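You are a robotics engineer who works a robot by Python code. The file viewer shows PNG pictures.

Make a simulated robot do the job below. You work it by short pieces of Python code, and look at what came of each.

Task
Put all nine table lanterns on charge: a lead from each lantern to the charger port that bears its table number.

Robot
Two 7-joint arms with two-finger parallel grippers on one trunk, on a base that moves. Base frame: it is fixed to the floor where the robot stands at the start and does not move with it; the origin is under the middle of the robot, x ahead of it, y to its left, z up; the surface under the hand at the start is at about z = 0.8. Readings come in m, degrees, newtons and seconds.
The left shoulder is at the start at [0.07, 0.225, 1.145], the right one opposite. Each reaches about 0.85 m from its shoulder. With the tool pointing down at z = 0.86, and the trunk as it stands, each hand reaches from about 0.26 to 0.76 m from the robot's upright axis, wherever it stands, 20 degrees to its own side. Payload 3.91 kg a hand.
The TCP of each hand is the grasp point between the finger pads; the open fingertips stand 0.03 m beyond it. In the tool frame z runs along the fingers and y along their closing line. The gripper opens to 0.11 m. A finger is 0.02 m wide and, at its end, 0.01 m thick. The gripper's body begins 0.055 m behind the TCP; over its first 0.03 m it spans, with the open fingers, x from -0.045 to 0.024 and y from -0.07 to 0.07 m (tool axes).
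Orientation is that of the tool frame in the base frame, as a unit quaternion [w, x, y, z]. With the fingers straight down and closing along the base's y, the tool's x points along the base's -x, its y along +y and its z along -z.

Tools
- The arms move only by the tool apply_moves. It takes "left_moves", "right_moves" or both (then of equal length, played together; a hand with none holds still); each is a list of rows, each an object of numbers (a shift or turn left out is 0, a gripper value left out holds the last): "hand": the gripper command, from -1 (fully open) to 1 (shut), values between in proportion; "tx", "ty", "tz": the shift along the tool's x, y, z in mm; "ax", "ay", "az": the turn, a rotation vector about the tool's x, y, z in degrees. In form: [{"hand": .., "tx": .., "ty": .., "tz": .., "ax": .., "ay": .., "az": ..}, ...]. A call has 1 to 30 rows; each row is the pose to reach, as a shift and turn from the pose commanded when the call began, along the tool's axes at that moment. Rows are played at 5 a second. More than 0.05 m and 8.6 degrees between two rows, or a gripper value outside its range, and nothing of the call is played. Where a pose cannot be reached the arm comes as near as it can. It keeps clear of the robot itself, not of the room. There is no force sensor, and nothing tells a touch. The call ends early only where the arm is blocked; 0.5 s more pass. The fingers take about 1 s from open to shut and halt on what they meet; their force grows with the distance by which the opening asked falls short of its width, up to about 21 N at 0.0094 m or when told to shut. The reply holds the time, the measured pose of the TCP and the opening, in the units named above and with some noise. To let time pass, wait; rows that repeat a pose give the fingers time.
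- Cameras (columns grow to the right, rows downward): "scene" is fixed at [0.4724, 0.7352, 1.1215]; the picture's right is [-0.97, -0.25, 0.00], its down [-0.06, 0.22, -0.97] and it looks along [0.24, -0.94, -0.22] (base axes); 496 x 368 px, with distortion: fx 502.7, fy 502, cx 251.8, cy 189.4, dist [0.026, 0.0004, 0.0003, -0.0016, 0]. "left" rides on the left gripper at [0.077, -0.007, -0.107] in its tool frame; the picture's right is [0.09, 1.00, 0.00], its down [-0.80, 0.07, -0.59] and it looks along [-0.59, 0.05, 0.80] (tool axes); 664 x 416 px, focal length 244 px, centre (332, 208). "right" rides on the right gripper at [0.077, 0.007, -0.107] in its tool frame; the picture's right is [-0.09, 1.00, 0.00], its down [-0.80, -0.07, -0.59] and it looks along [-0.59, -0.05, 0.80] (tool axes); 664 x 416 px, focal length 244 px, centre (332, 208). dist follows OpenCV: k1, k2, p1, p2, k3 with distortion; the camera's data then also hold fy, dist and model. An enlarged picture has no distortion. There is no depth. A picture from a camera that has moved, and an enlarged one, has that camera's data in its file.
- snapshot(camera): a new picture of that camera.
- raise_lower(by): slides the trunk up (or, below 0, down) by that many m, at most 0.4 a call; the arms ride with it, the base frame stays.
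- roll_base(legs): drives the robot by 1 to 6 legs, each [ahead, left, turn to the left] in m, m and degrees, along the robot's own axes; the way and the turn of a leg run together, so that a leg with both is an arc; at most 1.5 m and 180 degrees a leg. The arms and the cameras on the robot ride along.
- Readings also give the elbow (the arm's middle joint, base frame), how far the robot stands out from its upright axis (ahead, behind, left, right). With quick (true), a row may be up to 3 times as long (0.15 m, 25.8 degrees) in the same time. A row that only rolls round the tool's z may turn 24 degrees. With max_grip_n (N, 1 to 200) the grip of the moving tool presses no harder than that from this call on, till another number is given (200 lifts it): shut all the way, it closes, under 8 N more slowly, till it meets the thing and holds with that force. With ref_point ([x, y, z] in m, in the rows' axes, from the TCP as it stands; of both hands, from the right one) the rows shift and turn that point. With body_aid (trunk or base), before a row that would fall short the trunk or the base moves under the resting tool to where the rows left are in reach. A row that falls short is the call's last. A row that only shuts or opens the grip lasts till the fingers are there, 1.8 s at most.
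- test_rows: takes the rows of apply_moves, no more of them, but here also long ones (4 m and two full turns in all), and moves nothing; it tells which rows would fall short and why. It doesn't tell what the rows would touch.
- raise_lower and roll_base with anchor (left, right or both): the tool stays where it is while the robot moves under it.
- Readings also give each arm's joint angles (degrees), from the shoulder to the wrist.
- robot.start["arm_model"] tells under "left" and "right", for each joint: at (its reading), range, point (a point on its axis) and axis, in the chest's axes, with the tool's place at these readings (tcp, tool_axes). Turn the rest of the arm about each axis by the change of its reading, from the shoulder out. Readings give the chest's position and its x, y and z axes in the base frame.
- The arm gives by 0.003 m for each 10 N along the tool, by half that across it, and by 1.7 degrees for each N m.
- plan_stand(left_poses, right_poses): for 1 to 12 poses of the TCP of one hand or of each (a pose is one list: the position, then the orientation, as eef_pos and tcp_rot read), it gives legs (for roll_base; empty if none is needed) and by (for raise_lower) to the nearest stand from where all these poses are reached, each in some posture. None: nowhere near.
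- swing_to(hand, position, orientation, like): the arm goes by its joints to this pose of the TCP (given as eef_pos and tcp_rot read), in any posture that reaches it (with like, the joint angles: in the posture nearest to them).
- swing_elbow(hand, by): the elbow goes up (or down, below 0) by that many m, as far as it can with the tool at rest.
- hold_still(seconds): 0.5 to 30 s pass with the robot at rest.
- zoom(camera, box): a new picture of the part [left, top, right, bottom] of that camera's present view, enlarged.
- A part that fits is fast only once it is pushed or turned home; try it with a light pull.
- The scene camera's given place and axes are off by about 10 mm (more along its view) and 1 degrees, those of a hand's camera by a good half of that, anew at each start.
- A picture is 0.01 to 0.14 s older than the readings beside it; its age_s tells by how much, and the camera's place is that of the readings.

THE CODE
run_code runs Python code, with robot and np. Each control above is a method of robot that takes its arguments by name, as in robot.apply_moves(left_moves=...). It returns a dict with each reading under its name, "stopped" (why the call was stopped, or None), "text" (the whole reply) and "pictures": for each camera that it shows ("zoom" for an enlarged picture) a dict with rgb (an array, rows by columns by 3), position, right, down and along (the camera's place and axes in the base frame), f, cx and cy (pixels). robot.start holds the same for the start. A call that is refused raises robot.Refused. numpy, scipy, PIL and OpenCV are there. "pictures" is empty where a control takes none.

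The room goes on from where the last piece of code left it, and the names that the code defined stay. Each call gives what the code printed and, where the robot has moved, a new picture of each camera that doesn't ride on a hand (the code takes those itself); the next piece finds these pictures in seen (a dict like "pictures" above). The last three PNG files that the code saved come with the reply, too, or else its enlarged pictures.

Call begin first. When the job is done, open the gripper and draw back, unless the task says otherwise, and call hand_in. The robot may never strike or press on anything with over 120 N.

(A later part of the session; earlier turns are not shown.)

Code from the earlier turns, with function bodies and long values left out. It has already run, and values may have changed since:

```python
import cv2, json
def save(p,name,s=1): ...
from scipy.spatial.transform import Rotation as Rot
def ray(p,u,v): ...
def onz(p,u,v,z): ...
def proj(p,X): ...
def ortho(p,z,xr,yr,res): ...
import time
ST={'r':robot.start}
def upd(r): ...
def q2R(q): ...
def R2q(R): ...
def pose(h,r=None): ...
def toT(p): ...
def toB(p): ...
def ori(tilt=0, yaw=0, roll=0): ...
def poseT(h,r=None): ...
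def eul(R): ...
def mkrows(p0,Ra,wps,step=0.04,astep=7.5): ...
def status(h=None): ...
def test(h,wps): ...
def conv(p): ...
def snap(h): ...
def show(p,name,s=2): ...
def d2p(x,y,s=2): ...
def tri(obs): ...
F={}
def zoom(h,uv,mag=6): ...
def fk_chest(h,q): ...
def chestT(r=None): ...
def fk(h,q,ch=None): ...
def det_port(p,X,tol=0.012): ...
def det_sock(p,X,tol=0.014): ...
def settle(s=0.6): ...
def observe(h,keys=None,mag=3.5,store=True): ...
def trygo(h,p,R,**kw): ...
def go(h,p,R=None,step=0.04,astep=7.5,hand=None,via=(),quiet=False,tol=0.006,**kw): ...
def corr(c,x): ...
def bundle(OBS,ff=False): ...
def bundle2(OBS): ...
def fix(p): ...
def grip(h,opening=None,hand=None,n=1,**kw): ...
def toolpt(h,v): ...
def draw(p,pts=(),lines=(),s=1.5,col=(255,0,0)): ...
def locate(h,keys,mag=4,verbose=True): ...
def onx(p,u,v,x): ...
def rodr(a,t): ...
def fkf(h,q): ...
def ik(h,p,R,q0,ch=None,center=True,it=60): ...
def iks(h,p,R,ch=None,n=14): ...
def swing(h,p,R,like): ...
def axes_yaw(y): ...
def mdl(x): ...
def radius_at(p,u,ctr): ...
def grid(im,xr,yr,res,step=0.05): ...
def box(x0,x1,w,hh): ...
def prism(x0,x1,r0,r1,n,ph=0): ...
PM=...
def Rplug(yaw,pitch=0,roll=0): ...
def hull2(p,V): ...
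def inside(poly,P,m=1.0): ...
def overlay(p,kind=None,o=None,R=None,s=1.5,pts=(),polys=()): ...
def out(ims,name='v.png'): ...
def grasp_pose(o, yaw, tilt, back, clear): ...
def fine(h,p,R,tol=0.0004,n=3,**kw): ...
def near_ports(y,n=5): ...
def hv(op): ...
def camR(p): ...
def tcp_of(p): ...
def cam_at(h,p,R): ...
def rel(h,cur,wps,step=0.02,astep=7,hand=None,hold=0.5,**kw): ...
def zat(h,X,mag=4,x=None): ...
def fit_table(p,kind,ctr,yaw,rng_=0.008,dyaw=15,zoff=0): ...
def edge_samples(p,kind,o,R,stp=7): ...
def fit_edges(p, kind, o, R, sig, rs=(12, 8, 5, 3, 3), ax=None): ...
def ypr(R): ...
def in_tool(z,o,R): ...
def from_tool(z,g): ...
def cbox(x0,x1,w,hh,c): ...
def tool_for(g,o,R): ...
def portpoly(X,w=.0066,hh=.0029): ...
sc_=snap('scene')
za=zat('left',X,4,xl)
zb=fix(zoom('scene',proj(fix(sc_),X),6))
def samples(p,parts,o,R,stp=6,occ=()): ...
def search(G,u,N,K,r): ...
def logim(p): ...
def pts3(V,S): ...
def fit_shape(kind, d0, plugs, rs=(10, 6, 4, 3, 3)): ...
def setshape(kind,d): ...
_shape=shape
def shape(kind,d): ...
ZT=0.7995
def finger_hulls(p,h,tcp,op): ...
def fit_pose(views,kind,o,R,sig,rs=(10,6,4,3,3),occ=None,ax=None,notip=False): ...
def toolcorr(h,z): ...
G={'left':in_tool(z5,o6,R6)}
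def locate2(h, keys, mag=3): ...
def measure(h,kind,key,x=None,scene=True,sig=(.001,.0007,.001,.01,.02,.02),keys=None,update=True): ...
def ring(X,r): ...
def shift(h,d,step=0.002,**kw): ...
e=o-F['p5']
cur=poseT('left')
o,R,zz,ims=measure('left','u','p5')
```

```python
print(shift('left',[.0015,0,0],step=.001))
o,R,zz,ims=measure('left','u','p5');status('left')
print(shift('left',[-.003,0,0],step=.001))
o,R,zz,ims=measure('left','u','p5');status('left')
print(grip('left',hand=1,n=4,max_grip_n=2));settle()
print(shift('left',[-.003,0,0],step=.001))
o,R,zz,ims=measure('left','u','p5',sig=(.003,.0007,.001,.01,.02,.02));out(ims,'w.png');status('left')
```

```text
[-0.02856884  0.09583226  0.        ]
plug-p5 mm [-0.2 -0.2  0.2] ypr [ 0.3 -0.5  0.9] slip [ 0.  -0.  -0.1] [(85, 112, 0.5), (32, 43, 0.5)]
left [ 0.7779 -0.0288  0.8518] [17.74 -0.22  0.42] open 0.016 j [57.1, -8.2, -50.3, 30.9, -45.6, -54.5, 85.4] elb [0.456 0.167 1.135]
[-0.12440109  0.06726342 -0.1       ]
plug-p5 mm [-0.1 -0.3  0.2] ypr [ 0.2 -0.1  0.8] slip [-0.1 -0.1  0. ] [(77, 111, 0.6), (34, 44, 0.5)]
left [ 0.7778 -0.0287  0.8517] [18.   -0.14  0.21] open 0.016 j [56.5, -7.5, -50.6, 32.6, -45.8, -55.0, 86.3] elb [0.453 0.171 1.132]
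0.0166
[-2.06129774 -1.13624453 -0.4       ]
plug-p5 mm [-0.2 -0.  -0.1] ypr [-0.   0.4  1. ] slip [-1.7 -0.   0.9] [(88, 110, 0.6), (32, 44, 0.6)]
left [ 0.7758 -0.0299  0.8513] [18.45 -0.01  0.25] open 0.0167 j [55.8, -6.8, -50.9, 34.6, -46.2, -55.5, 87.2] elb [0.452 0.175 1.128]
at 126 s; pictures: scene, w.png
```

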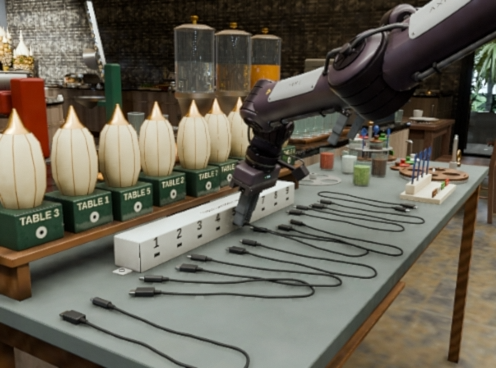

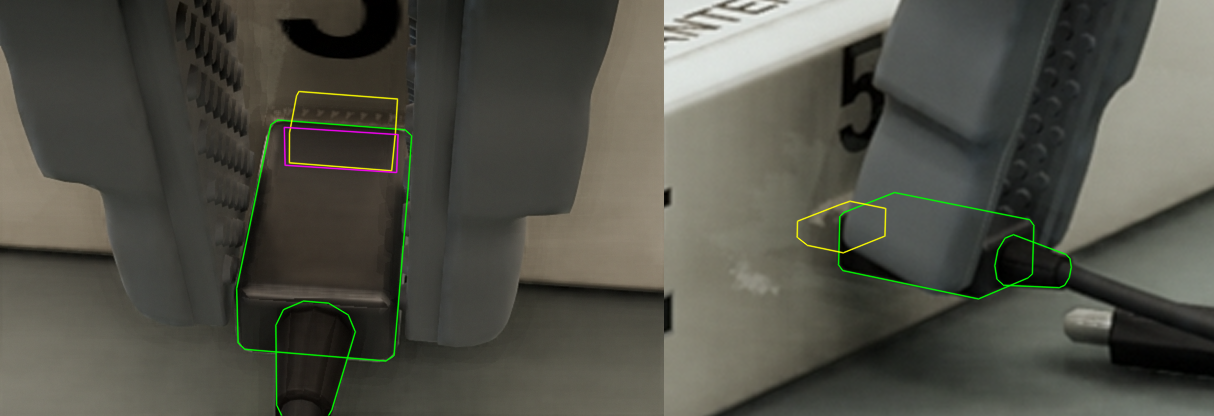

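```python
print(grip('left',0.026,max_grip_n=200))
cur=poseT('left');rel('left',cur,[(cur[0]+[-.008,0,.03],cur[1]),(cur[0]+[-.06,0,.10],cur[1])],step=0.02)
trygo('left',[0.66,0.15,1.0],ori(20),hand=-1)
upd(robot.roll_base(legs=[[0.035,0,0]]));upd(robot.raise_lower(by=-0.04));settle();status();print(chestT()[0])
def overview(h,xr=(0.42,0.87),yr=(-0.55,0.47),res=0.0007,zz=None):
    a=fix(snap(h));return grid(ortho(a,ZT+0.004,xr,yr,res),xr,yr,res)
zs=fix(zoom('scene',proj(fix(sc_),np.array([.68,0,.8])),2.2));out([overlay(zs,s=2)])
```

```text
0.0258
skip [0.66, 0.15, 1.0] left hand would fall short: row 1 (row 1: the arm would meet the robot's body; short by 0.011 m and 0.0 degrees; another posture of the arm reaches th
left [ 0.7497 -0.0279  0.9101] [18.13 -0.04  0.09] open 0.0258 j [43.9, -8.8, -25.1, 62.5, -78.6, -86.6, 104.9] elb [0.455 0.169 1.045]
right [ 0.7157 -0.331   0.9584] [24.97 -0.11  0.05] open 0.1098 j [80.6, 67.9, -86.6, 102.4, -63.8, -18.2, 120.0] elb [ 0.364 -0.495  1.224]
[ 0.17182072 -0.00230906  1.2447    ]
at 133 s; pictures: scene, v.png
```

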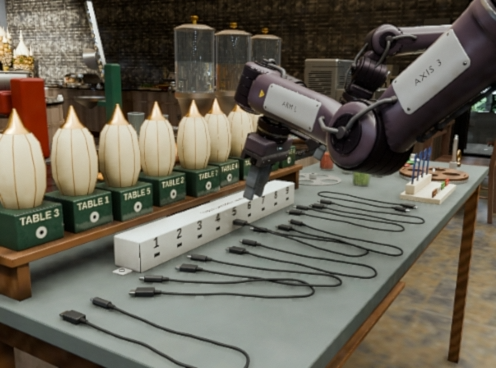

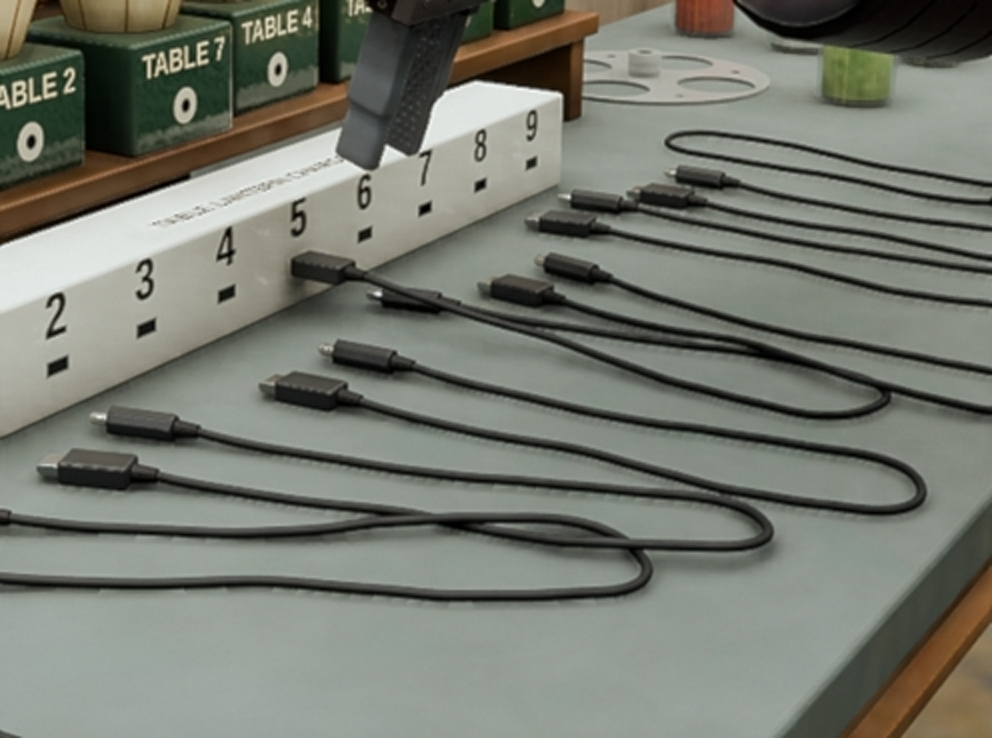

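```python
OK='every row is in reach'
def must(h,wps,hand=None,step=0.04,astep=7.5,hold=0.5,cur=None,**kw):
    t=test(h,wps)
    if t!=OK: raise RuntimeError(t)
    r=rel(h,cur or poseT(h),wps,step=step,astep=astep,hand=hand,hold=hold,**kw)
    p1,R1=poseT(h);e=np.linalg.norm(p1-np.asarray(wps[-1][0]))
    if r['stopped'] or e>0.008: status(h);raise RuntimeError('off by %.4f %s'%(e,r['stopped']))
must('left',[([0.74,0.02,0.95],ori(22))]);status('left')
upd(robot.swing_elbow(hand='left',by=0.2));status('left')
for p,t in[([0.6,0.15,1.05],5),([0.58,0.18,1.0],5),([0.56,0.2,1.0],8)]:
    print(test('left',[(p,ori(t))]),'|',test('right',[(np.array(p)*[1,-1,1]+[0,-.05,0],ori(t))]))
```

```text
left [0.7374 0.021  0.9514] [21.76  0.01  0.15] open 0.0258 j [26.2, -5.6, -22.8, 91.6, -24.7, -98.5, 47.6] elb [0.385 0.187 0.987]
left [0.7376 0.0209 0.9516] [21.91 -0.03  0.05] open 0.0258 j [27.1, -8.1, -18.1, 89.7, -41.5, -99.3, 59.9] elb [0.388 0.175 0.989]
left hand would fall short: row 1, 2 (row 1: the arm would meet the robot's body; short by 0.046 m and 4.0 degrees; another posture of the arm reaches the last pose; with body_aid the robot looks for a place from which the rows are in reach) | every row is in reach
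left hand would fall short: row 1, 2 (row 1: the arm would meet the robot's body; short by 0.029 m and 2.0 degrees; another posture of the arm reaches the last pose; with body_aid the robot looks for a place from which the rows are in reach) | every row is in reach
left hand would fall short: row 1, 2 (row 1: the arm would meet the robot's body; short by 0.031 m and 2.0 degrees; another posture of the arm reaches the last pose; with body_aid the robot looks for a place from which the rows are in reach) | every row is in reach
at 137 s; pictures: scene
```

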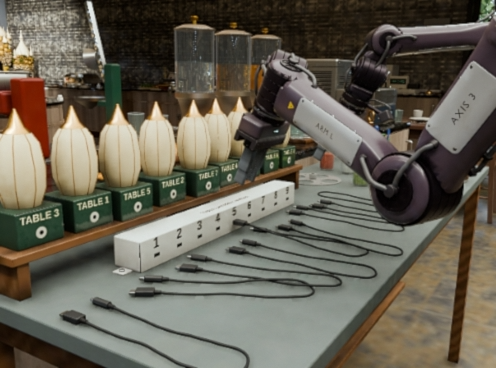

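```python
must('left',[([0.74,0.15,0.97],ori(50))]);status('left')
for i in range(2):
    upd(robot.swing_elbow(hand='left',by=0.12));status('left')
```

```text
left [0.7409 0.1513 0.9697] [49.91  0.4   0.06] open 0.0258 j [23.0, 37.2, -34.8, 113.6, -27.5, -67.4, 74.3] elb [0.345 0.396 1.028]
left [0.7407 0.151  0.9692] [50.08  0.35 -0.02] open 0.0258 j [58.2, 49.8, -72.1, 112.3, -43.6, -58.2, 116.9] elb [0.411 0.44  1.142]
left [0.7392 0.1512 0.9682] [50.08  0.35 -0.02] open 0.0258 j [93.1, 45.3, -112.7, 112.1, -41.1, -49.4, 141.1] elb [0.458 0.425 1.259]
at 142 s; pictures: scene
```

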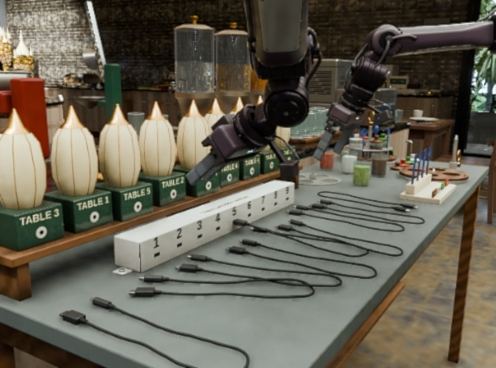

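```python
must('left',[([0.66,0.19,1.0],ori(20)),([0.57,0.22,1.02],ori(10))],hand=-1)
must('right',[([0.57,-0.27,1.02],ori(10))]);status()
def mosaic(ps,xr=(0.43,0.87),yr=(-0.53,0.46),res=0.0007,split=-0.03):
    A=[ortho(p,ZT+0.004,xr,yr,res) for p in ps];c=int((yr[1]-split)/res)
    return grid(np.hstack([A[0][:,:c],A[1][:,c:]]),xr,yr,res)
al=fix(snap('left'));ar=fix(snap('right'));out([mosaic([al,ar])])
```

```text
left [0.5721 0.221  1.0195] [ 9.75 -0.25 -0.06] open 0.1099 j [117.1, 58.8, -114.4, 129.2, -76.8, 0.8, 158.4] elb [0.392 0.472 1.324]
right [ 0.5685 -0.2713  1.0198] [ 9.96 -0.01  0.06] open 0.1098 j [104.7, 70.7, -100.1, 128.5, -84.4, -2.4, 147.6] elb [ 0.351 -0.506  1.281]
at 147 s; pictures: scene, v.png
```

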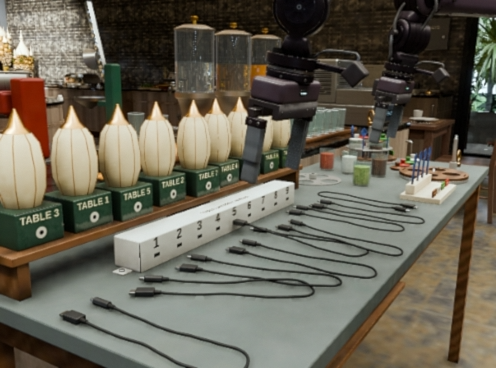

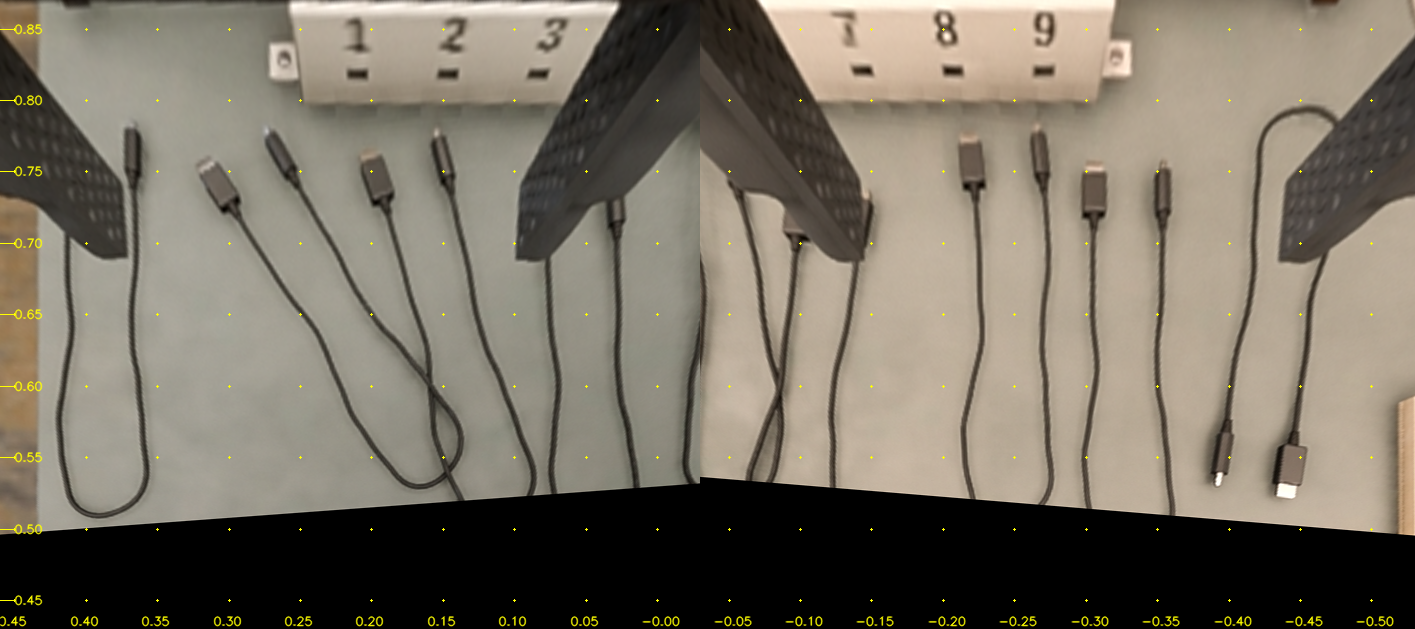

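```python
YOFF={'left':0.0009,'right':0.0}
PM['b']['dark'][0]=shape('b',[27.5,5.9,9.2,2.6,10,3.8,2.63])[0];setshape('b',[27.5,5.9,9.2,2.6,10,3.8,2.63]);PM['b']['zc']=0.0055
def grasp_pose(o,yaw,tilt,back,clear,h=None):
    R=ori(tilt,yaw);c=np.r_[o[:2]-back*np.array([np.cos(np.radians(yaw)),np.sin(np.radians(yaw))]),ZT+clear]
    return c-R.apply([.01,YOFF.get(h,0),.031]),R
def find(z,kind,ctr,yaw,rng_=0.008):
    o,yw,sc=fit_table(z,kind,ctr,yaw,rng_=rng_)
    sig=[.01,.01,.0003,.002 if kind=='u' else .3,.002,.3]
    best=None
    for y0 in(yw,yaw):
        c=o-Rplug(yw).apply([.013,0,0]);o2,R2,q=fit_pose([z],kind,c+Rplug(y0).apply([.013,0,0]),Rplug(y0),sig,rs=(14,10,6,4,3))
        s=q[0][0]/q[0][1]-0.1*q[0][2]
        if best is None or s>best[0]: best=(s,o2,R2,q)
    return best[1:]
def travel(h,p,R,hand=None,zsafe=0.93,step=0.04):
    p0,Ra=poseT(h);p=np.asarray(p,float);w=[]
    if np.linalg.norm((p-p0)[:2])>0.03:
        if p0[2]<zsafe-.005: w.append((np.r_[p0[:2],zsafe],Ra))
        if p[2]<zsafe-.005: w.append((np.r_[p[:2],zsafe],R))
    must(h,w+[(p,R)],hand=hand,step=step)
HOV={}
def hover(h,kind,ctr,yaw,tilt,height=0.03,rng_=0.008,zsafe=0.91):
    ctr=np.array(ctr,float);o=np.r_[ctr,0]+Rplug(yaw).apply([.013,0,0]);p,R=grasp_pose(o,yaw,tilt,0.023,height,h)
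    travel(h,p,R,hand=hv(0.05),zsafe=zsafe)
    x=locate2(h,near_ports(ctr[1],7));z=zat(h,np.r_[ctr,ZT+.008],4,x);o,Rp,q=find(z,kind,ctr,yaw,rng_)
    print('found',kind,o.round(4),ypr(Rp),q);HOV[h]=dict(kind=kind,o=o,R=Rp,z=z,tilt=tilt)
    return overlay(z,kind,o,Rp,1)
must('right',[([0.64,-0.33,1.0],ori(25))])
im=hover('left','b',[0.729,0.031],4,18);status('left')
out([overlay(HOV['left']['z'],s=1),im])
```

```text
found b [0.7425 0.0318 0.8052] [  3.7   0.  -10.6] [(62, 62, 0.5)]
left [0.7198 0.0256 0.8667] [18.18  3.82  0.07] open 0.05 j [88.6, 11.2, -112.1, 79.3, -62.2, -14.9, 162.0] elb [0.533 0.266 1.232]
at 151 s; pictures: scene, v.png
```

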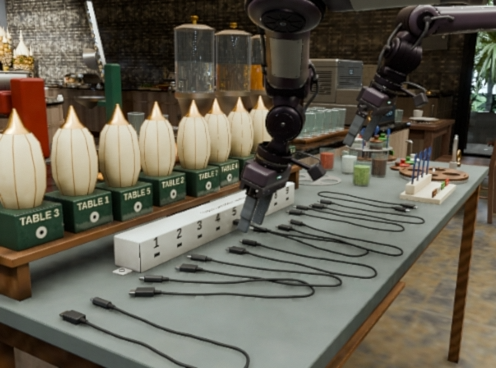

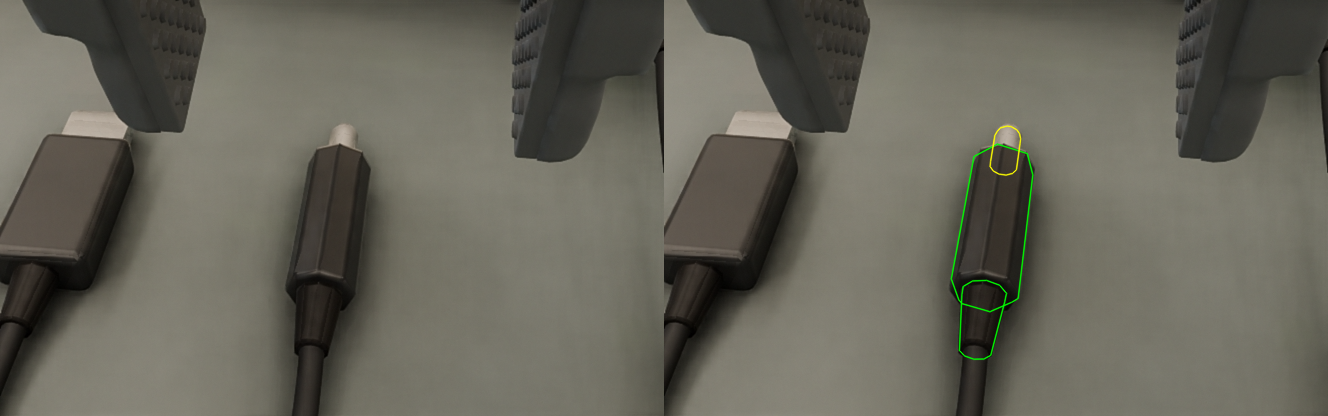

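```python
def shape(kind,d):
    if kind=='u': return _shape(kind,d)
    Lb,r,Lt,rp,Lr,r0,r1=np.asarray(d)/1000
    return [np.vstack([prism(0,-Lb+.001,r,r,8),prism(-Lb,-Lb,r-.001,r-.001,8)[:8]]),prism(-Lb,-Lb-Lr,r0,r1,10),np.vstack([prism(0,Lt-rp,rp,rp,12),prism(Lt-.5*rp,Lt-.13*rp,.866*rp,.5*rp,12),[[Lt,0,0]]])]
zh=HOV['left']['z']
db,pb,e=fit_shape('b',[27.5,5.7,9.2,2.7,10,3.8,2.63],[([za,zb,zh],np.array([0.7428,0.0320,0.8052]),3.8)],rs=(4,3,3))
print(db.round(2),[(o.round(4),ypr(R)) for o,R in pb],e);setshape('b',db);PM['b']['zc']=pb[0][0][2]-ZT
out([overlay(za,'b',*pb[0],1)[:,330:],overlay(zh,'b',*pb[0],1)[:,200:480],overlay(zb,'b',*pb[0],3)[350:750,600:1150]],'w.png')
def pick(h,back=0.023,clear=0.0012,op=None,lift=0.02):
    H=HOV[h];kind=H['kind'];o,Rp=H['o'],H['R'];yw=ypr(Rp)[0];op=op or PM[kind]['w']+0.013
    p,R=grasp_pose(o,yw,H['tilt'],back,0.0045,h);cur=tcp_of(H['z'])
    grip(h,op)
    rel(h,cur,[(p+[0,0,.016],R),(p,R)],step=0.008)
    z=zat(h,o-Rp.apply([.012,0,0]),5);o2,R2,q=fit_pose([z],kind,o,Rp,[.003,.003,.0007,.002,.002,.05],rs=(14,8,5,3))
    dz=o2[2]-(ZT+PM[kind]['zc'])
    p,R=grasp_pose(o2,ypr(R2)[0],H['tilt'],back,clear,h);cur=tcp_of(z);print('last step',((p-cur[0])*1000).round(1),'dz',round(dz*1000,1),q)
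    rel(h,cur,[(p,R)],step=0.002)
    w=grip(h,hand=1);settle(0.5)
    g=(R.inv().apply(o2-p),R.inv()*Rplug(ypr(R2)[0]))
    cur=poseT(h);rel(h,cur,[(cur[0]+[0,0,lift],cur[1])],step=0.007)
    z=zat(h,toolpt(h,g[0])-Rp.apply([.014,0,0]),6);o3,R3=from_tool(z,g)
    o4,R4,q=fit_pose([z],kind,o3,R3,[.002,.0015,.001,.02 if kind=='u' else .2,.04,.02],rs=(14,10,6,4,3),occ=[finger_hulls(z,h,tcp_of(z),w)])
    G[h]=in_tool(z,o4,R4);print('held',ST['r'][h+'_opening'],'g',(G[h][0]*1000).round(1),'exp',(g[0]*1000).round(1),'ypr',ypr(ori(H['tilt'])*G[h][1]),q)
    return overlay(z,kind,o4,R4,1)
HOV['left']['o'],HOV['left']['R']=pb[0]
out([pick('left',lift=0.012)])
```

```text
[28.12  5.87  9.66  2.31 10.    3.85  2.67] [(array([0.7427, 0.032 , 0.805 ]), array([ 3.8, -0. ,  0. ]))] 0.4453155339103999
last step [ 0.6 -0.6 -1.7] dz -1.2 [(79, 80, 0.6)]
held 0.0106 g [-13.9   1.1  35.9] exp [-12.9   0.9  35.1] ypr [-0.   1.4  2. ] [(69, 82, 0.6)]
at 158 s; pictures: scene, w.png, v.png
```

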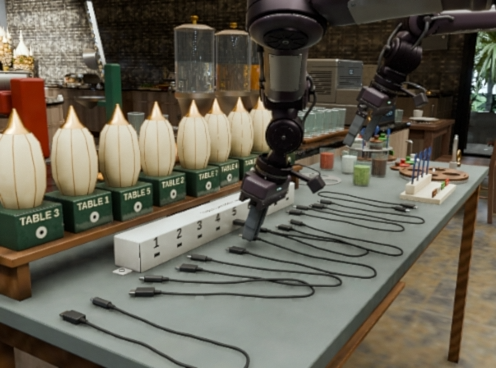

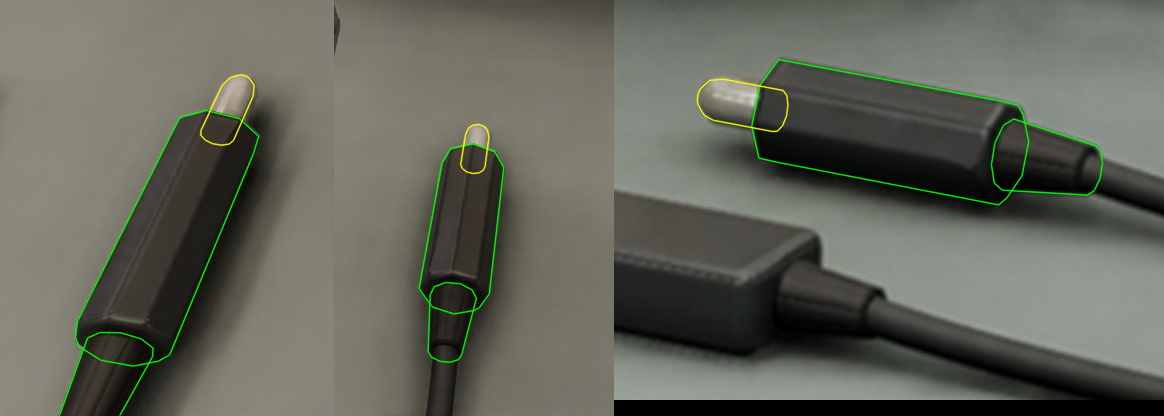

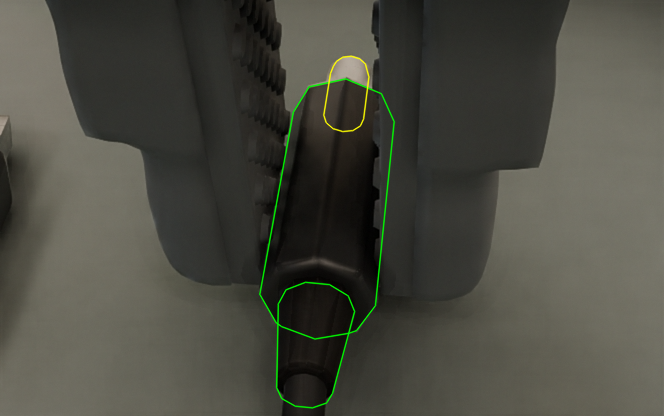

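```python
def place(h,kind,ctr,yaw,via=(),zup=0.03,above=0.0006):
    g=G[h];Rp=Rplug(yaw);o=np.r_[ctr,ZT+PM[kind]['zc']+above]+Rp.apply([.013,0,0])
    p,R=tool_for(g,o,Rp);R=ori(eul(R)[0],eul(R)[1]);p=o-R.apply(g[0])
    must(h,list(via)+[(p+[0,0,.010],R)],step=0.015)
    cur=poseT(h);rel(h,cur,[(p,R)],step=0.004)
    grip(h,PM[kind]['w']+0.010);settle(0.5)
    cur=poseT(h);rel(h,cur,[(cur[0]+[0,0,zup],cur[1])],step=0.01)
    z=zat(h,o-Rp.apply([.013,0,0]),3);o2,R2,q=find(z,kind,np.array(ctr),yaw);print('placed',(o2-R2.apply([.013,0,0])).round(4),ypr(R2),q)
    return overlay(z,kind,o2,R2,1)
im1=place('left','b',[0.727,0.002],0)
im2=hover('left','u',[0.726,0.079],3.6,18,zsafe=0.87)
out([im1,im2])
```

```text
placed [0.7271 0.0009 0.8051] [-1.5 -0.1 -4.9] [(50, 50, 0.1)]
found u [0.7394 0.0797 0.8041] [ 3.6 -0.  -0. ] [(74, 74, 0.0)]
at 165 s; pictures: scene, v.png
```

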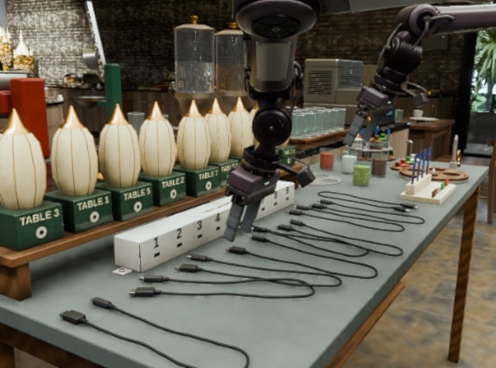

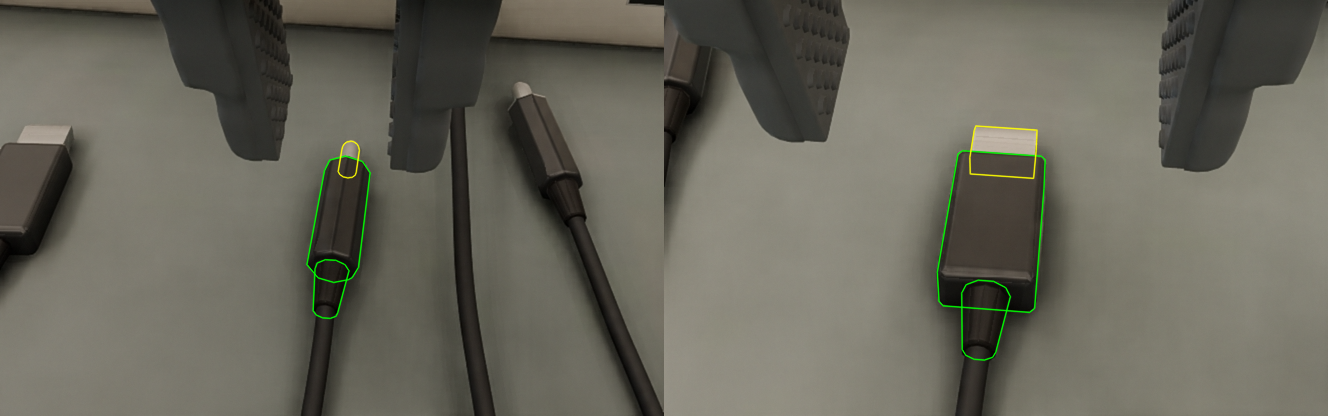

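```python
def measure(h,kind,key,x=None,scene=True,sig=(.001,.0007,.001,.01,.02,.02),keys=None,notip=False,tgt=None):
    if x is None: x=locate2(h,keys or near_ports(F[key][1],7))
    g=G[h];X=toolpt(h,g[0]);T=F[key] if tgt is None else tgt
    z=zat(h,X+[-.010,0,0],6,x);o,R=from_tool(z,g);vs=[z];t=tcp_of(z);op=ST['r'][h+'_opening']
    zs=fix(zoom('scene',proj(fix(sc_),o),6))
    if scene: vs.append(zs)
    oc=[finger_hulls(p_,h,t,op) for p_ in vs]
    o2,R2,q=fit_pose(vs,kind,o,R,sig,rs=(6,4,3,3),occ=oc,notip=notip);g2=in_tool(z,o2,R2)
    print('  plug-%s'%key,((o2-T)*1000).round(1),'ypr',ypr(R2),'slip',((g2[0]-g[0])*1000).round(1),q)
    G[h]=g2
    ims=[overlay(z,kind,o2,R2,1,polys=[portpoly(T)] if key[0]=='p' else [ring(T,.0035),ring(T,.0091)])[:,130:534]]
    im=overlay(zs,kind,o2,R2,2.2);u=(proj(zs,o2)*2.2).astype(int);ims.append(im[max(0,u[1]-230):u[1]+186,max(0,u[0]-150):u[0]+250])
    return o2,R2,z,ims
CUR={}
def align(h,key,scene=True,via=()):
    kind='u';g=G[h];Lt=PM[kind]['Lt']
    p,R=tool_for(g,F[key]-[Lt+.007,0,0],Rot.identity());e=eul(R);R=ori(e[0],e[1]*0.5,0);p=F[key]-[Lt+.007,0,0]-R.apply(g[0])
    must(h,list(via)+[(p+[-.02,0,.005],R),(p,R)],step=0.012,astep=5)
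    for i in range(6):
        o,Rp,z,ims=measure(h,kind,key,scene=scene);e=o+Rp.apply([Lt*.6,0,0])-F[key];e[0]=o[0]-F[key][0]
        if abs(e[1])<.0004 and abs(e[2])<.0004 and e[0]>-Lt-.004: break
        cur=poseT(h);y,pt,_=ypr(Rp);dR=Rplug(-y if abs(y)>1 else 0,-pt if abs(pt)>1.5 else 0)
        oc=toolpt(h,G[h][0]);d=np.array([-Lt-.0025-e[0],-(o-F[key])[1] if abs(y)>1 else -e[1],-(o-F[key])[2] if abs(pt)>1.5 else -e[2]])
        rel(h,cur,[(oc+d+dR.apply(cur[0]-oc),dR*cur[1])],step=0.003)
    else: out(ims);raise RuntimeError('not aligned')
    CUR[h]=(o,Rp);status(h);return ims
def push(h,key,scene=True):
    o,Rp=CUR[h];e=o-F[key];cmd=-e[0]+.0015
    print('  read',shift(h,[cmd,-e[1]*.5,-e[2]*.5],step=.001).round(1))
    o,Rp,z,ims=measure(h,'u',key,scene=scene,notip=True);gap=-(o-F[key])[0]
    over=.0015+gap
    while gap>.0007 and over<.005:
        shift(h,[.0012,0,0],step=.001);o,Rp,z,ims=measure(h,'u',key,scene=scene,notip=True);g2=-(o-F[key])[0];over+=.0012-(gap-g2);gap=g2
    if gap>.0009: out(ims);raise RuntimeError('not home, gap %.4f'%gap)
    CUR[h]=(over,);return ims
def release(h,key,scene=True,kind='u'):
    over=CUR[h][0];shift(h,[-over,0,0],step=.002)
    grip(h,hand=1,n=3,max_grip_n=2)
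    shift(h,[-.0025,0,0],step=.001)
    o,Rp,z,ims=measure(h,kind,key,scene=scene,notip=True,sig=(.003,.0007,.001,.01,.02,.02))
    if (o-F[key])[0]<-.001: out(ims);raise RuntimeError('came out on the pull')
    grip(h,PM[kind]['w']+.010,max_grip_n=200)
    cur=poseT(h);rel(h,cur,[(cur[0]+[-.006,0,.025],cur[1]),(cur[0]+[-.02,0,.05],cur[1])],step=0.012)
    return ims
im=pick('left');ims=align('left','p4');out([im[:,130:534]]+ims)
```

```text
last step [ 1.3 -0.7 -2.6] dz -0.5 [(91, 91, 0.0)]
held 0.016 g [-12.7   1.   35.3] exp [-12.8   0.9  35.4] ypr [ 0.2  0.3 -0.4] [(102, 112, 0.4)]
  plug-p4 [-13.9  -0.5   0.8] ypr [0.3 0.1 0.1] slip [ 0.1 -0.1 -0.3] [(101, 113, 0.5), (33, 43, 0.5)]
  plug-p4 [-12.1  -0.3  -0.4] ypr [0.2 0.  0.3] slip [ 0.1 -0.  -0.1] [(102, 113, 0.5), (34, 41, 0.5)]
left [0.7678 0.0294 0.8494] [17.88  0.1   0.15] open 0.016 j [82.3, 8.9, -107.7, 64.2, -59.7, -14.0, 145.7] elb [0.534 0.252 1.202]
at 175 s; pictures: scene, v.png
```

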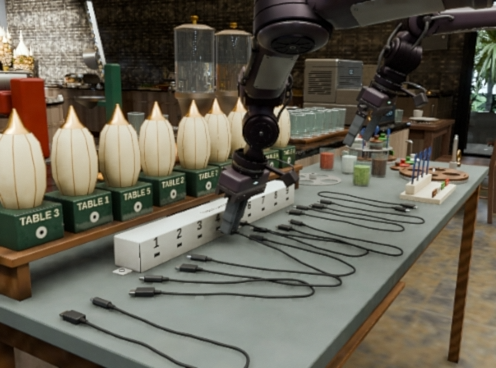

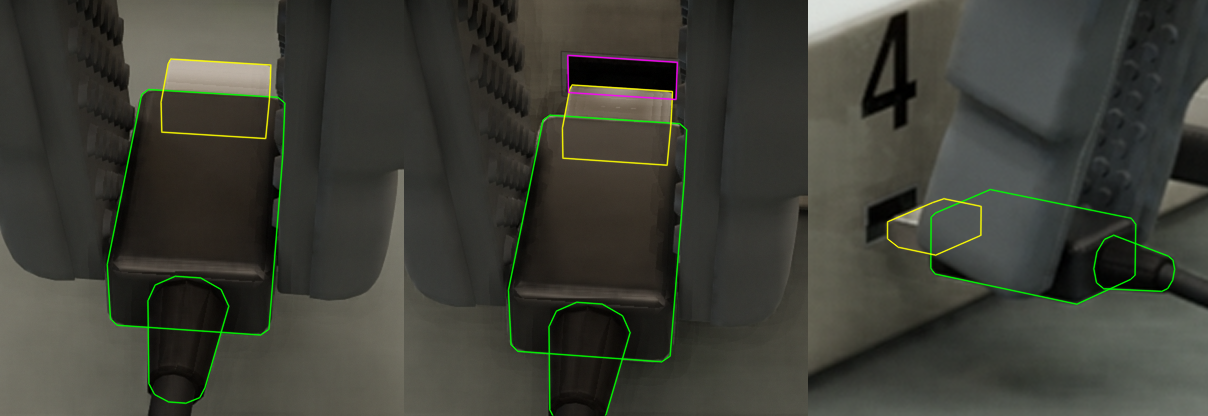

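```python
a1=push('left','p4');a2=release('left','p4')
im=hover('left','b',[0.758,0.151],12,18,zsafe=0.90)
out(a2+[im])
```

```text
read [11.3  1.   1.5]
  plug-p4 [-1.1 -0.2 -0.1] ypr [ 0.1 -0.7 -0. ] slip [-0.1 -0.   0.2] [(81, 94, 0.5), (26, 32, 0.5)]
  plug-p4 [-0.  -0.2 -0.1] ypr [ 0.1 -0.8 -0. ] slip [0. 0. 0.] [(82, 94, 0.5), (25, 32, 0.5)]
  plug-p4 [ 0.  -0.1 -0.2] ypr [ 0.2 -0.3  0.2] slip [-0.   0.1  0. ] [(88, 94, 0.5), (25, 31, 0.5)]
found b [0.7684 0.1542 0.805 ] [ 13.9  -0.2 -28.8] [(50, 66, 0.9)]
at 187 s; pictures: scene, v.png
```

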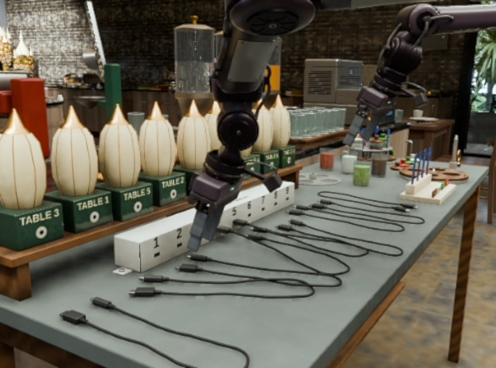

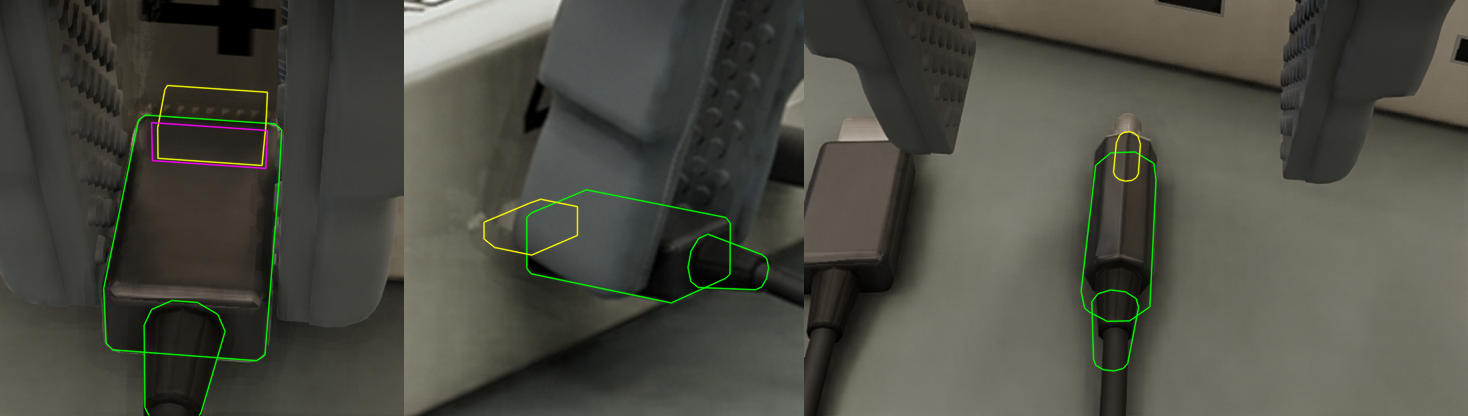

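```python
def edge_score(z,G1,kind,poses,P,N,K,w=3):
    U=np.array([proj(z,R.apply(P)+o) for o,R in poses]).astype(np.float32)-.5
    f=lambda q:cv2.remap(G1,q[...,0].astype(np.float32),q[...,1].astype(np.float32),cv2.INTER_LINEAR,borderMode=cv2.BORDER_REPLICATE)
    d=f(U+w*N)-f(U-w*N);d=np.where(K==2,np.abs(d),d)
    wt=1+2*np.abs(N[:,1])
    return (np.clip(d,-.3,.6)*wt).sum(1)/wt.sum()
def find(z,kind,ctr,yaw,rng_=0.008,dyaw=12,zc=None):
    m=PM[kind];parts=m['dark']+[m['tip']];V=np.vstack(parts);zc=zc or ZT+m['zc']
    def pz(x,y,a): R=Rplug(a);return np.array([x,y,zc])+R.apply([.013,0,0]),R
    S,N=samples(z,parts,*pz(ctr[0],ctr[1],yaw),stp=6);P=pts3(V,S);K=S[:,3];G1=cv2.GaussianBlur(logim(z).mean(2),(0,0),1.5)
    st=np.arange(-rng_,rng_+1e-6,0.001);grid_=[(ctr[0]+a,ctr[1]+b,yaw+d) for d in np.arange(-dyaw,dyaw+.1,3) for a in st for b in st]
    sc=edge_score(z,G1,kind,[pz(*g) for g in grid_],P,N,K,4);best=None
    for i in np.argsort(-sc)[:3]:
        o,R,q=fit_pose([z],kind,*pz(*grid_[i]),[.01,.01,.0003,.002 if kind=='u' else .2,.002,.3],rs=(6,4,3))
        S2,N2=samples(z,parts,o,R,stp=6);s=edge_score(z,G1,kind,[(o,R)],pts3(V,S2),N2,S2[:,3])[0]
        if best is None or s>best[0]: best=(s,o,R,q+[round(float(s),2)])
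    return best[1:]
H=HOV['left'];t0=time.time();o,Rp,q=find(H['z'],'b',[0.758,0.151],12);print(o,ypr(Rp),q,time.time()-t0);H['o'],H['R']=o,Rp
out([overlay(H['z'],'b',o,Rp,1)])
```

```text
[0.77275715 0.15555384 0.80498816] [14.8 -0.   6.3] [(59, 62, 0.5), 0.44] 0.5755178928375244
at 187 s; pictures: v.png
```

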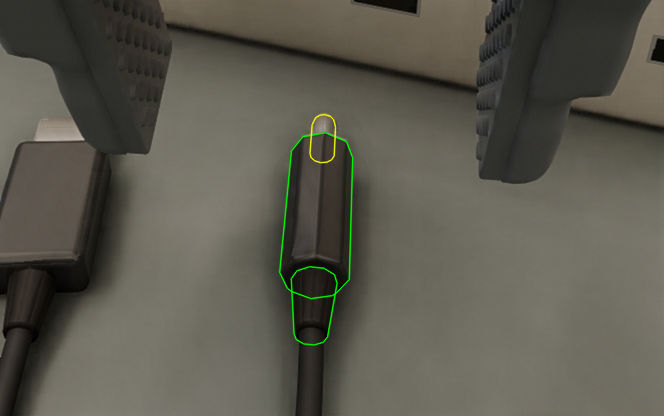

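```python
im0=pick('left')
im1=place('left','b',[0.735,0.062],0)
im2=hover('left','u',[0.744,0.198],15,18,zsafe=0.88)
out([im0[:,130:534],im1[:,80:584],im2[:,80:584]])
```

```text
last step [-0.8  0.6 -3.1] dz -0.8 [(75, 78, 0.5)]
held 0.0111 g [-13.6   1.   35.3] exp [-13.    0.9  34.7] ypr [-0.1  1.6  4.6] [(73, 88, 0.6)]
placed [0.7342 0.0608 0.805 ] [-1.5  0.1 -5.5] [(50, 50, 0.1), 0.51]
found u [0.7587 0.202  0.8041] [18.8 -0.  -0. ] [(66, 72, 0.5), 0.45]
at 203 s; pictures: scene, v.png
```

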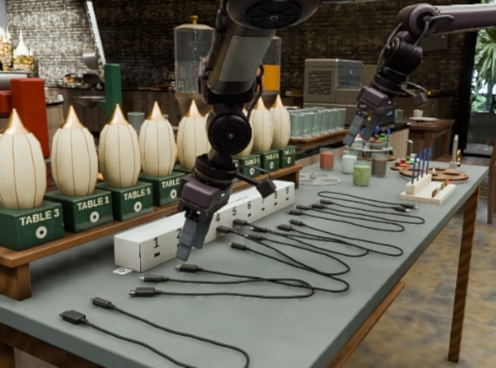

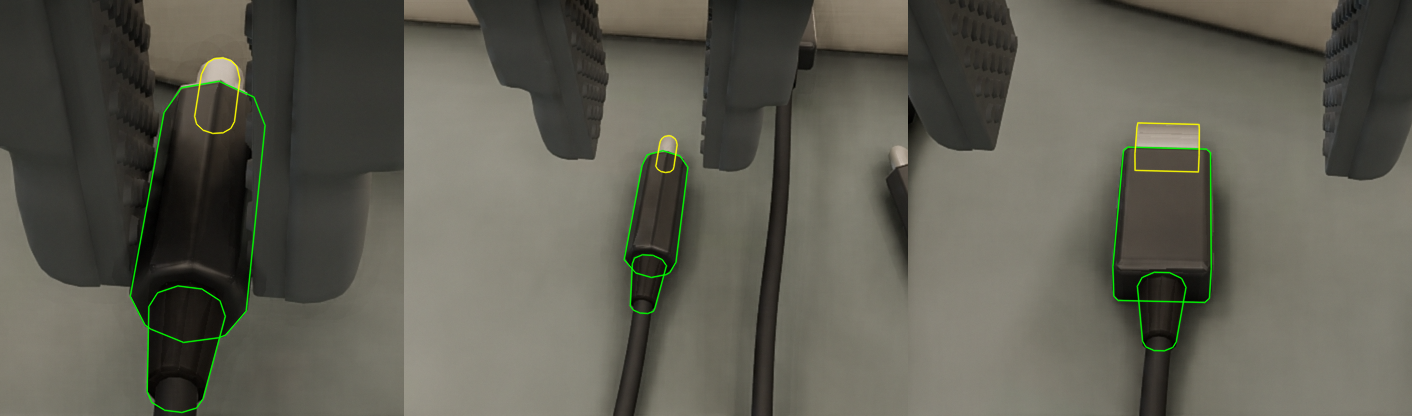

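```python
im=pick('left');a0=align('left','p3');a1=push('left','p3');a2=release('left','p3')
out(a0+a2)
```

```text
last step [ 1.  -0.3 -1.8] dz -1.1 [(88, 92, 0.1)]
held 0.016 g [-13.    1.2  36.5] exp [-12.6   0.9  35.9] ypr [ 0.8 -0.1 -0.1] [(105, 112, 0.5)]
  plug-p3 [-15.   -1.1   1.1] ypr [ 0.5  0.  -0.2] slip [ 0.1 -0.2 -0.3] [(102, 112, 0.5), (42, 51, 0.5)]
  plug-p3 [-12.6  -0.3  -0.2] ypr [ 0.4 -0.  -0.2] slip [0. 0. 0.] [(103, 112, 0.5), (45, 50, 0.3)]
left [0.766  0.0907 0.8508] [18.27 -0.3  -0.08] open 0.016 j [84.8, 19.4, -109.3, 73.3, -57.6, -13.8, 143.5] elb [0.522 0.306 1.212]
  read [10.5  0.2  0.7]
  plug-p3 [-1.6 -0.2  0.1] ypr [ 0.2 -0.8  0.1] slip [-0.  -0.1 -0. ] [(78, 93, 0.5), (33, 36, 0.5)]
  plug-p3 [-0.7 -0.2  0.1] ypr [ 0.3 -0.7  0.3] slip [-0.   0.1  0. ] [(81, 93, 0.5), (33, 36, 0.5)]
  plug-p3 [-0.1 -0.2  0. ] ypr [ 0.2 -0.8  0.4] slip [ 0. -0.  0.] [(80, 93, 0.5), (33, 37, 0.5)]
  plug-p3 [-0.1 -0.1  0.1] ypr [ 0.1 -0.5  0.4] slip [ 0.1 -0.   0. ] [(82, 93, 0.5), (32, 36, 0.5)]
at 227 s; pictures: scene, v.png
```

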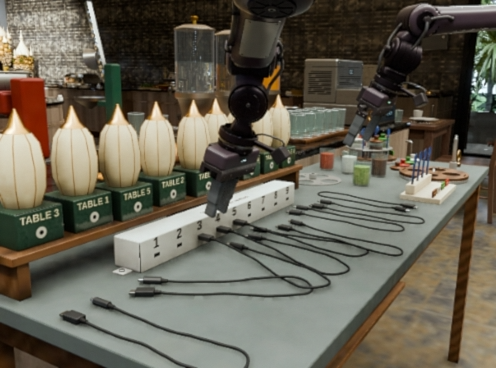

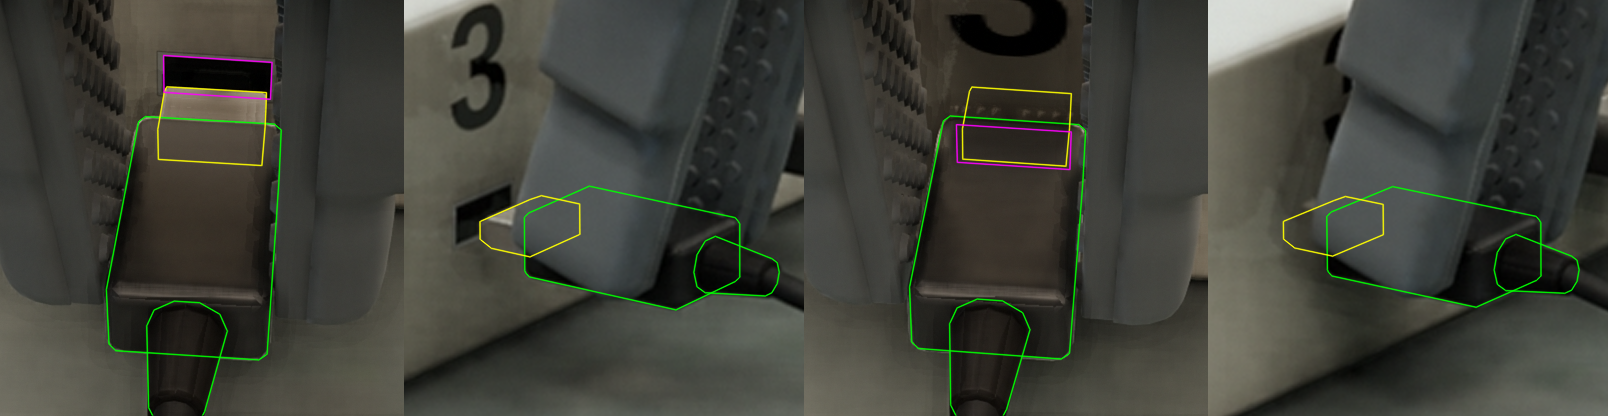

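```python
def release(h,key,scene=True,kind='u'):
    over=CUR[h][0];shift(h,[-over,0,0],step=.002);w0=ST['r'][h+'_opening']
    grip(h,hand=1,n=4,max_grip_n=2);settle(0.6);w1=ST['r'][h+'_opening']
    d=shift(h,[-.004,0,0],step=.001);print('  pull: opening',w0,w1,'hand moved',d.round(1))
    G[h]=(G[h][0]-poseT(h)[1].inv().apply([d[0]/1000,0,0]),G[h][1])
    x=locate2(h,near_ports(F[key][1],7));z=zat(h,F[key]+[-.010,0,0],6,x);t=tcp_of(z);oc=[finger_hulls(z,h,t,w1)]
    fits=[fit_pose([z],kind,F[key]+[dx,0,0],Rot.identity(),[.003,.0005,.0002,.01,.01,.01],rs=(6,4,3),occ=oc,notip=True) for dx in(0,-.001,-.002,-.003)]
    m=PM[kind];parts=m['dark']+[m['tip']];G1=cv2.GaussianBlur(logim(z).mean(2),(0,0),1.5);sc=[]
    for o,R,q in fits:
        S,N=samples(z,parts,o,R,occ=oc[0]);k=S[:,3]<2;sc.append(edge_score(z,G1,kind,[(o,R)],pts3(np.vstack(parts),S[k]),N[k],S[k,3])[0])
    o,Rp,q=fits[int(np.argmax(sc))];print('  after pull',((o-F[key])*1000).round(1),ypr(Rp),q)
    ims=[overlay(z,kind,o,Rp,1)[:,130:534]]
    if (o-F[key])[0]<-.001: out(ims);raise RuntimeError('came out on the pull')
    grip(h,PM[kind]['w']+.010,max_grip_n=200)
    cur=poseT(h);rel(h,cur,[(cur[0]+[-.006,0,.025],cur[1]),(cur[0]+[-.02,0,.05],cur[1])],step=0.012)
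    return ims
print(test('left',[([0.73,0.25,0.91],ori(18,30))]))
im=hover('left','b',[0.762,0.264],30,18,zsafe=0.91);status('left');out([im])
```

```text
every row is in reach
found b [0.7719 0.2776 0.805 ] [30.2 -0.  -7.3] [(57, 62, 0.6), 0.46]
left [0.755  0.259  0.8614] [17.93 29.93 -0.24] open 0.0495 j [84.0, 38.6, -106.0, 78.8, -63.3, -17.9, 159.7] elb [0.483 0.398 1.216]
at 229 s; pictures: scene, v.png
```

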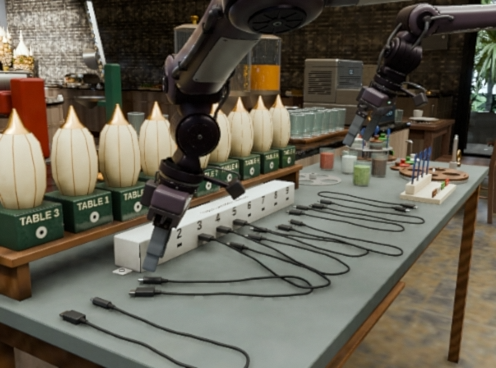

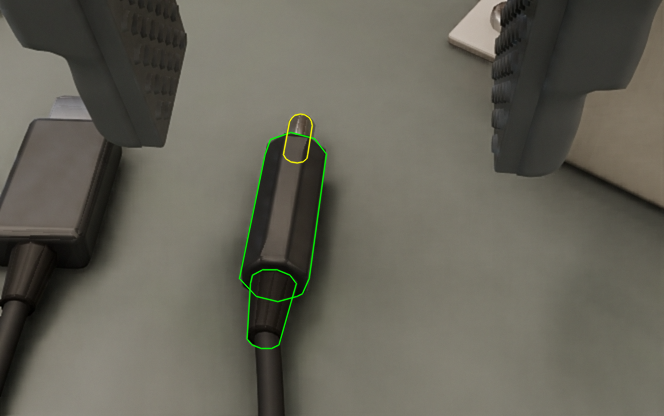

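```python
im0=pick('left')
im1=place('left','b',[0.742,0.123],0)
im2=hover('left','u',[0.739,0.309],33,18,zsafe=0.88)
out([im0[:,130:534],im1[:,80:584],im2[:,80:584]])
```

```text
last step [ 1.1  0.5 -4. ] dz 0.1 [(59, 77, 1.0)]
held 0.0106 g [-12.3   1.2  34.1] exp [-13.3   0.9  33.9] ypr [ 0.1  2.  -7.2] [(78, 87, 0.8)]
placed [0.7423 0.1203 0.805 ] [ 0.1  0.  -4.2] [(52, 52, 0.1), 0.51]
found u [0.751  0.3148 0.8042] [35.6 -0.   0. ] [(69, 73, 0.5), 0.45]
at 248 s; pictures: scene, v.png
```

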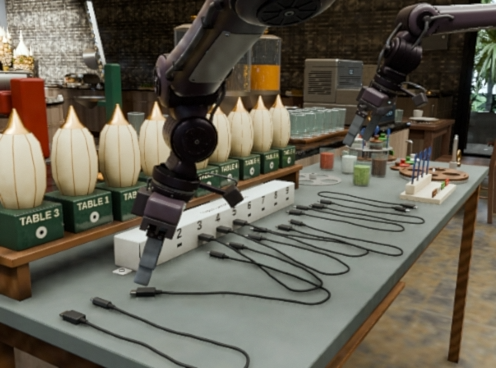

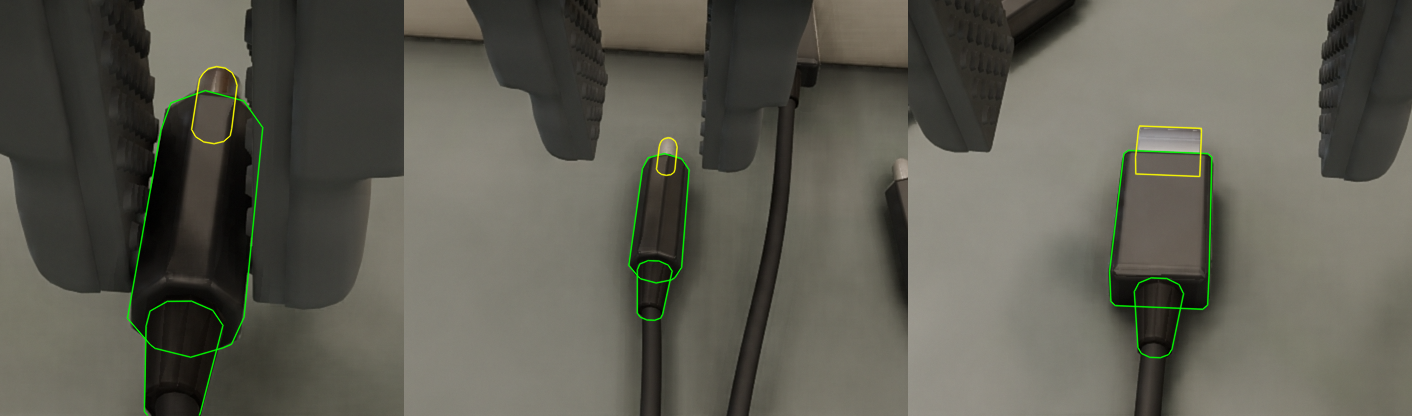

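```python
im=pick('left');a0=align('left','p2');a1=push('left','p2');a2=release('left','p2')
im=hover('left','u',[0.764,0.416],2,18,zsafe=0.90)
out(a0+a2+[im[:,130:534]])
```

```text
last step [ 0.6 -0.8 -4.5] dz -0.1 [(82, 94, 0.5)]
held 0.0161 g [-13.9   1.   35.1] exp [-12.9   0.9  35. ] ypr [ 0.3 -0.3 -0.6] [(94, 111, 0.5)]
  plug-p2 [-13.8  -1.1   0.4] ypr [ 0.   0.4 -0.1] slip [-0.3  0.   0.4] [(99, 112, 0.5), (33, 41, 0.5)]
  plug-p2 [-11.2  -0.2  -0.3] ypr [ 0.1  0.6 -0.4] slip [-0.1 -0.   0.2] [(99, 112, 0.5), (39, 42, 0.5)]
left [0.7676 0.1508 0.8498] [18.38 -0.18 -0.08] open 0.0161 j [84.5, 28.6, -109.2, 77.4, -55.2, -13.9, 137.9] elb [0.507 0.355 1.216]
  read [6.1 0.6 0. ]
  plug-p2 [-4.2  0.2 -0.4] ypr [ 0.  -0.9 -0.1] slip [ 0.4 -0.  -0.3] [(79, 92, 0.4), (27, 30, 0.3)]
Traceback (most recent call last):
  File "code51", line 2, in <module>
    im=pick('left');a0=align('left','p2');a1=push('left','p2');a2=release('left','p2')
                                             ~~~~^^^^^^^^^^^^^
  File "code44", line 35, in push
    if gap>.0009: out(ims);raise RuntimeError('not home, gap %.4f'%gap)
                           ^^^^^^^^^^^^^^^^^^^^^^^^^^^^^^^^^^^^^^^^^^^^
RuntimeError: not home, gap 0.0042
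at 263 s; pictures: scene, v.png
```

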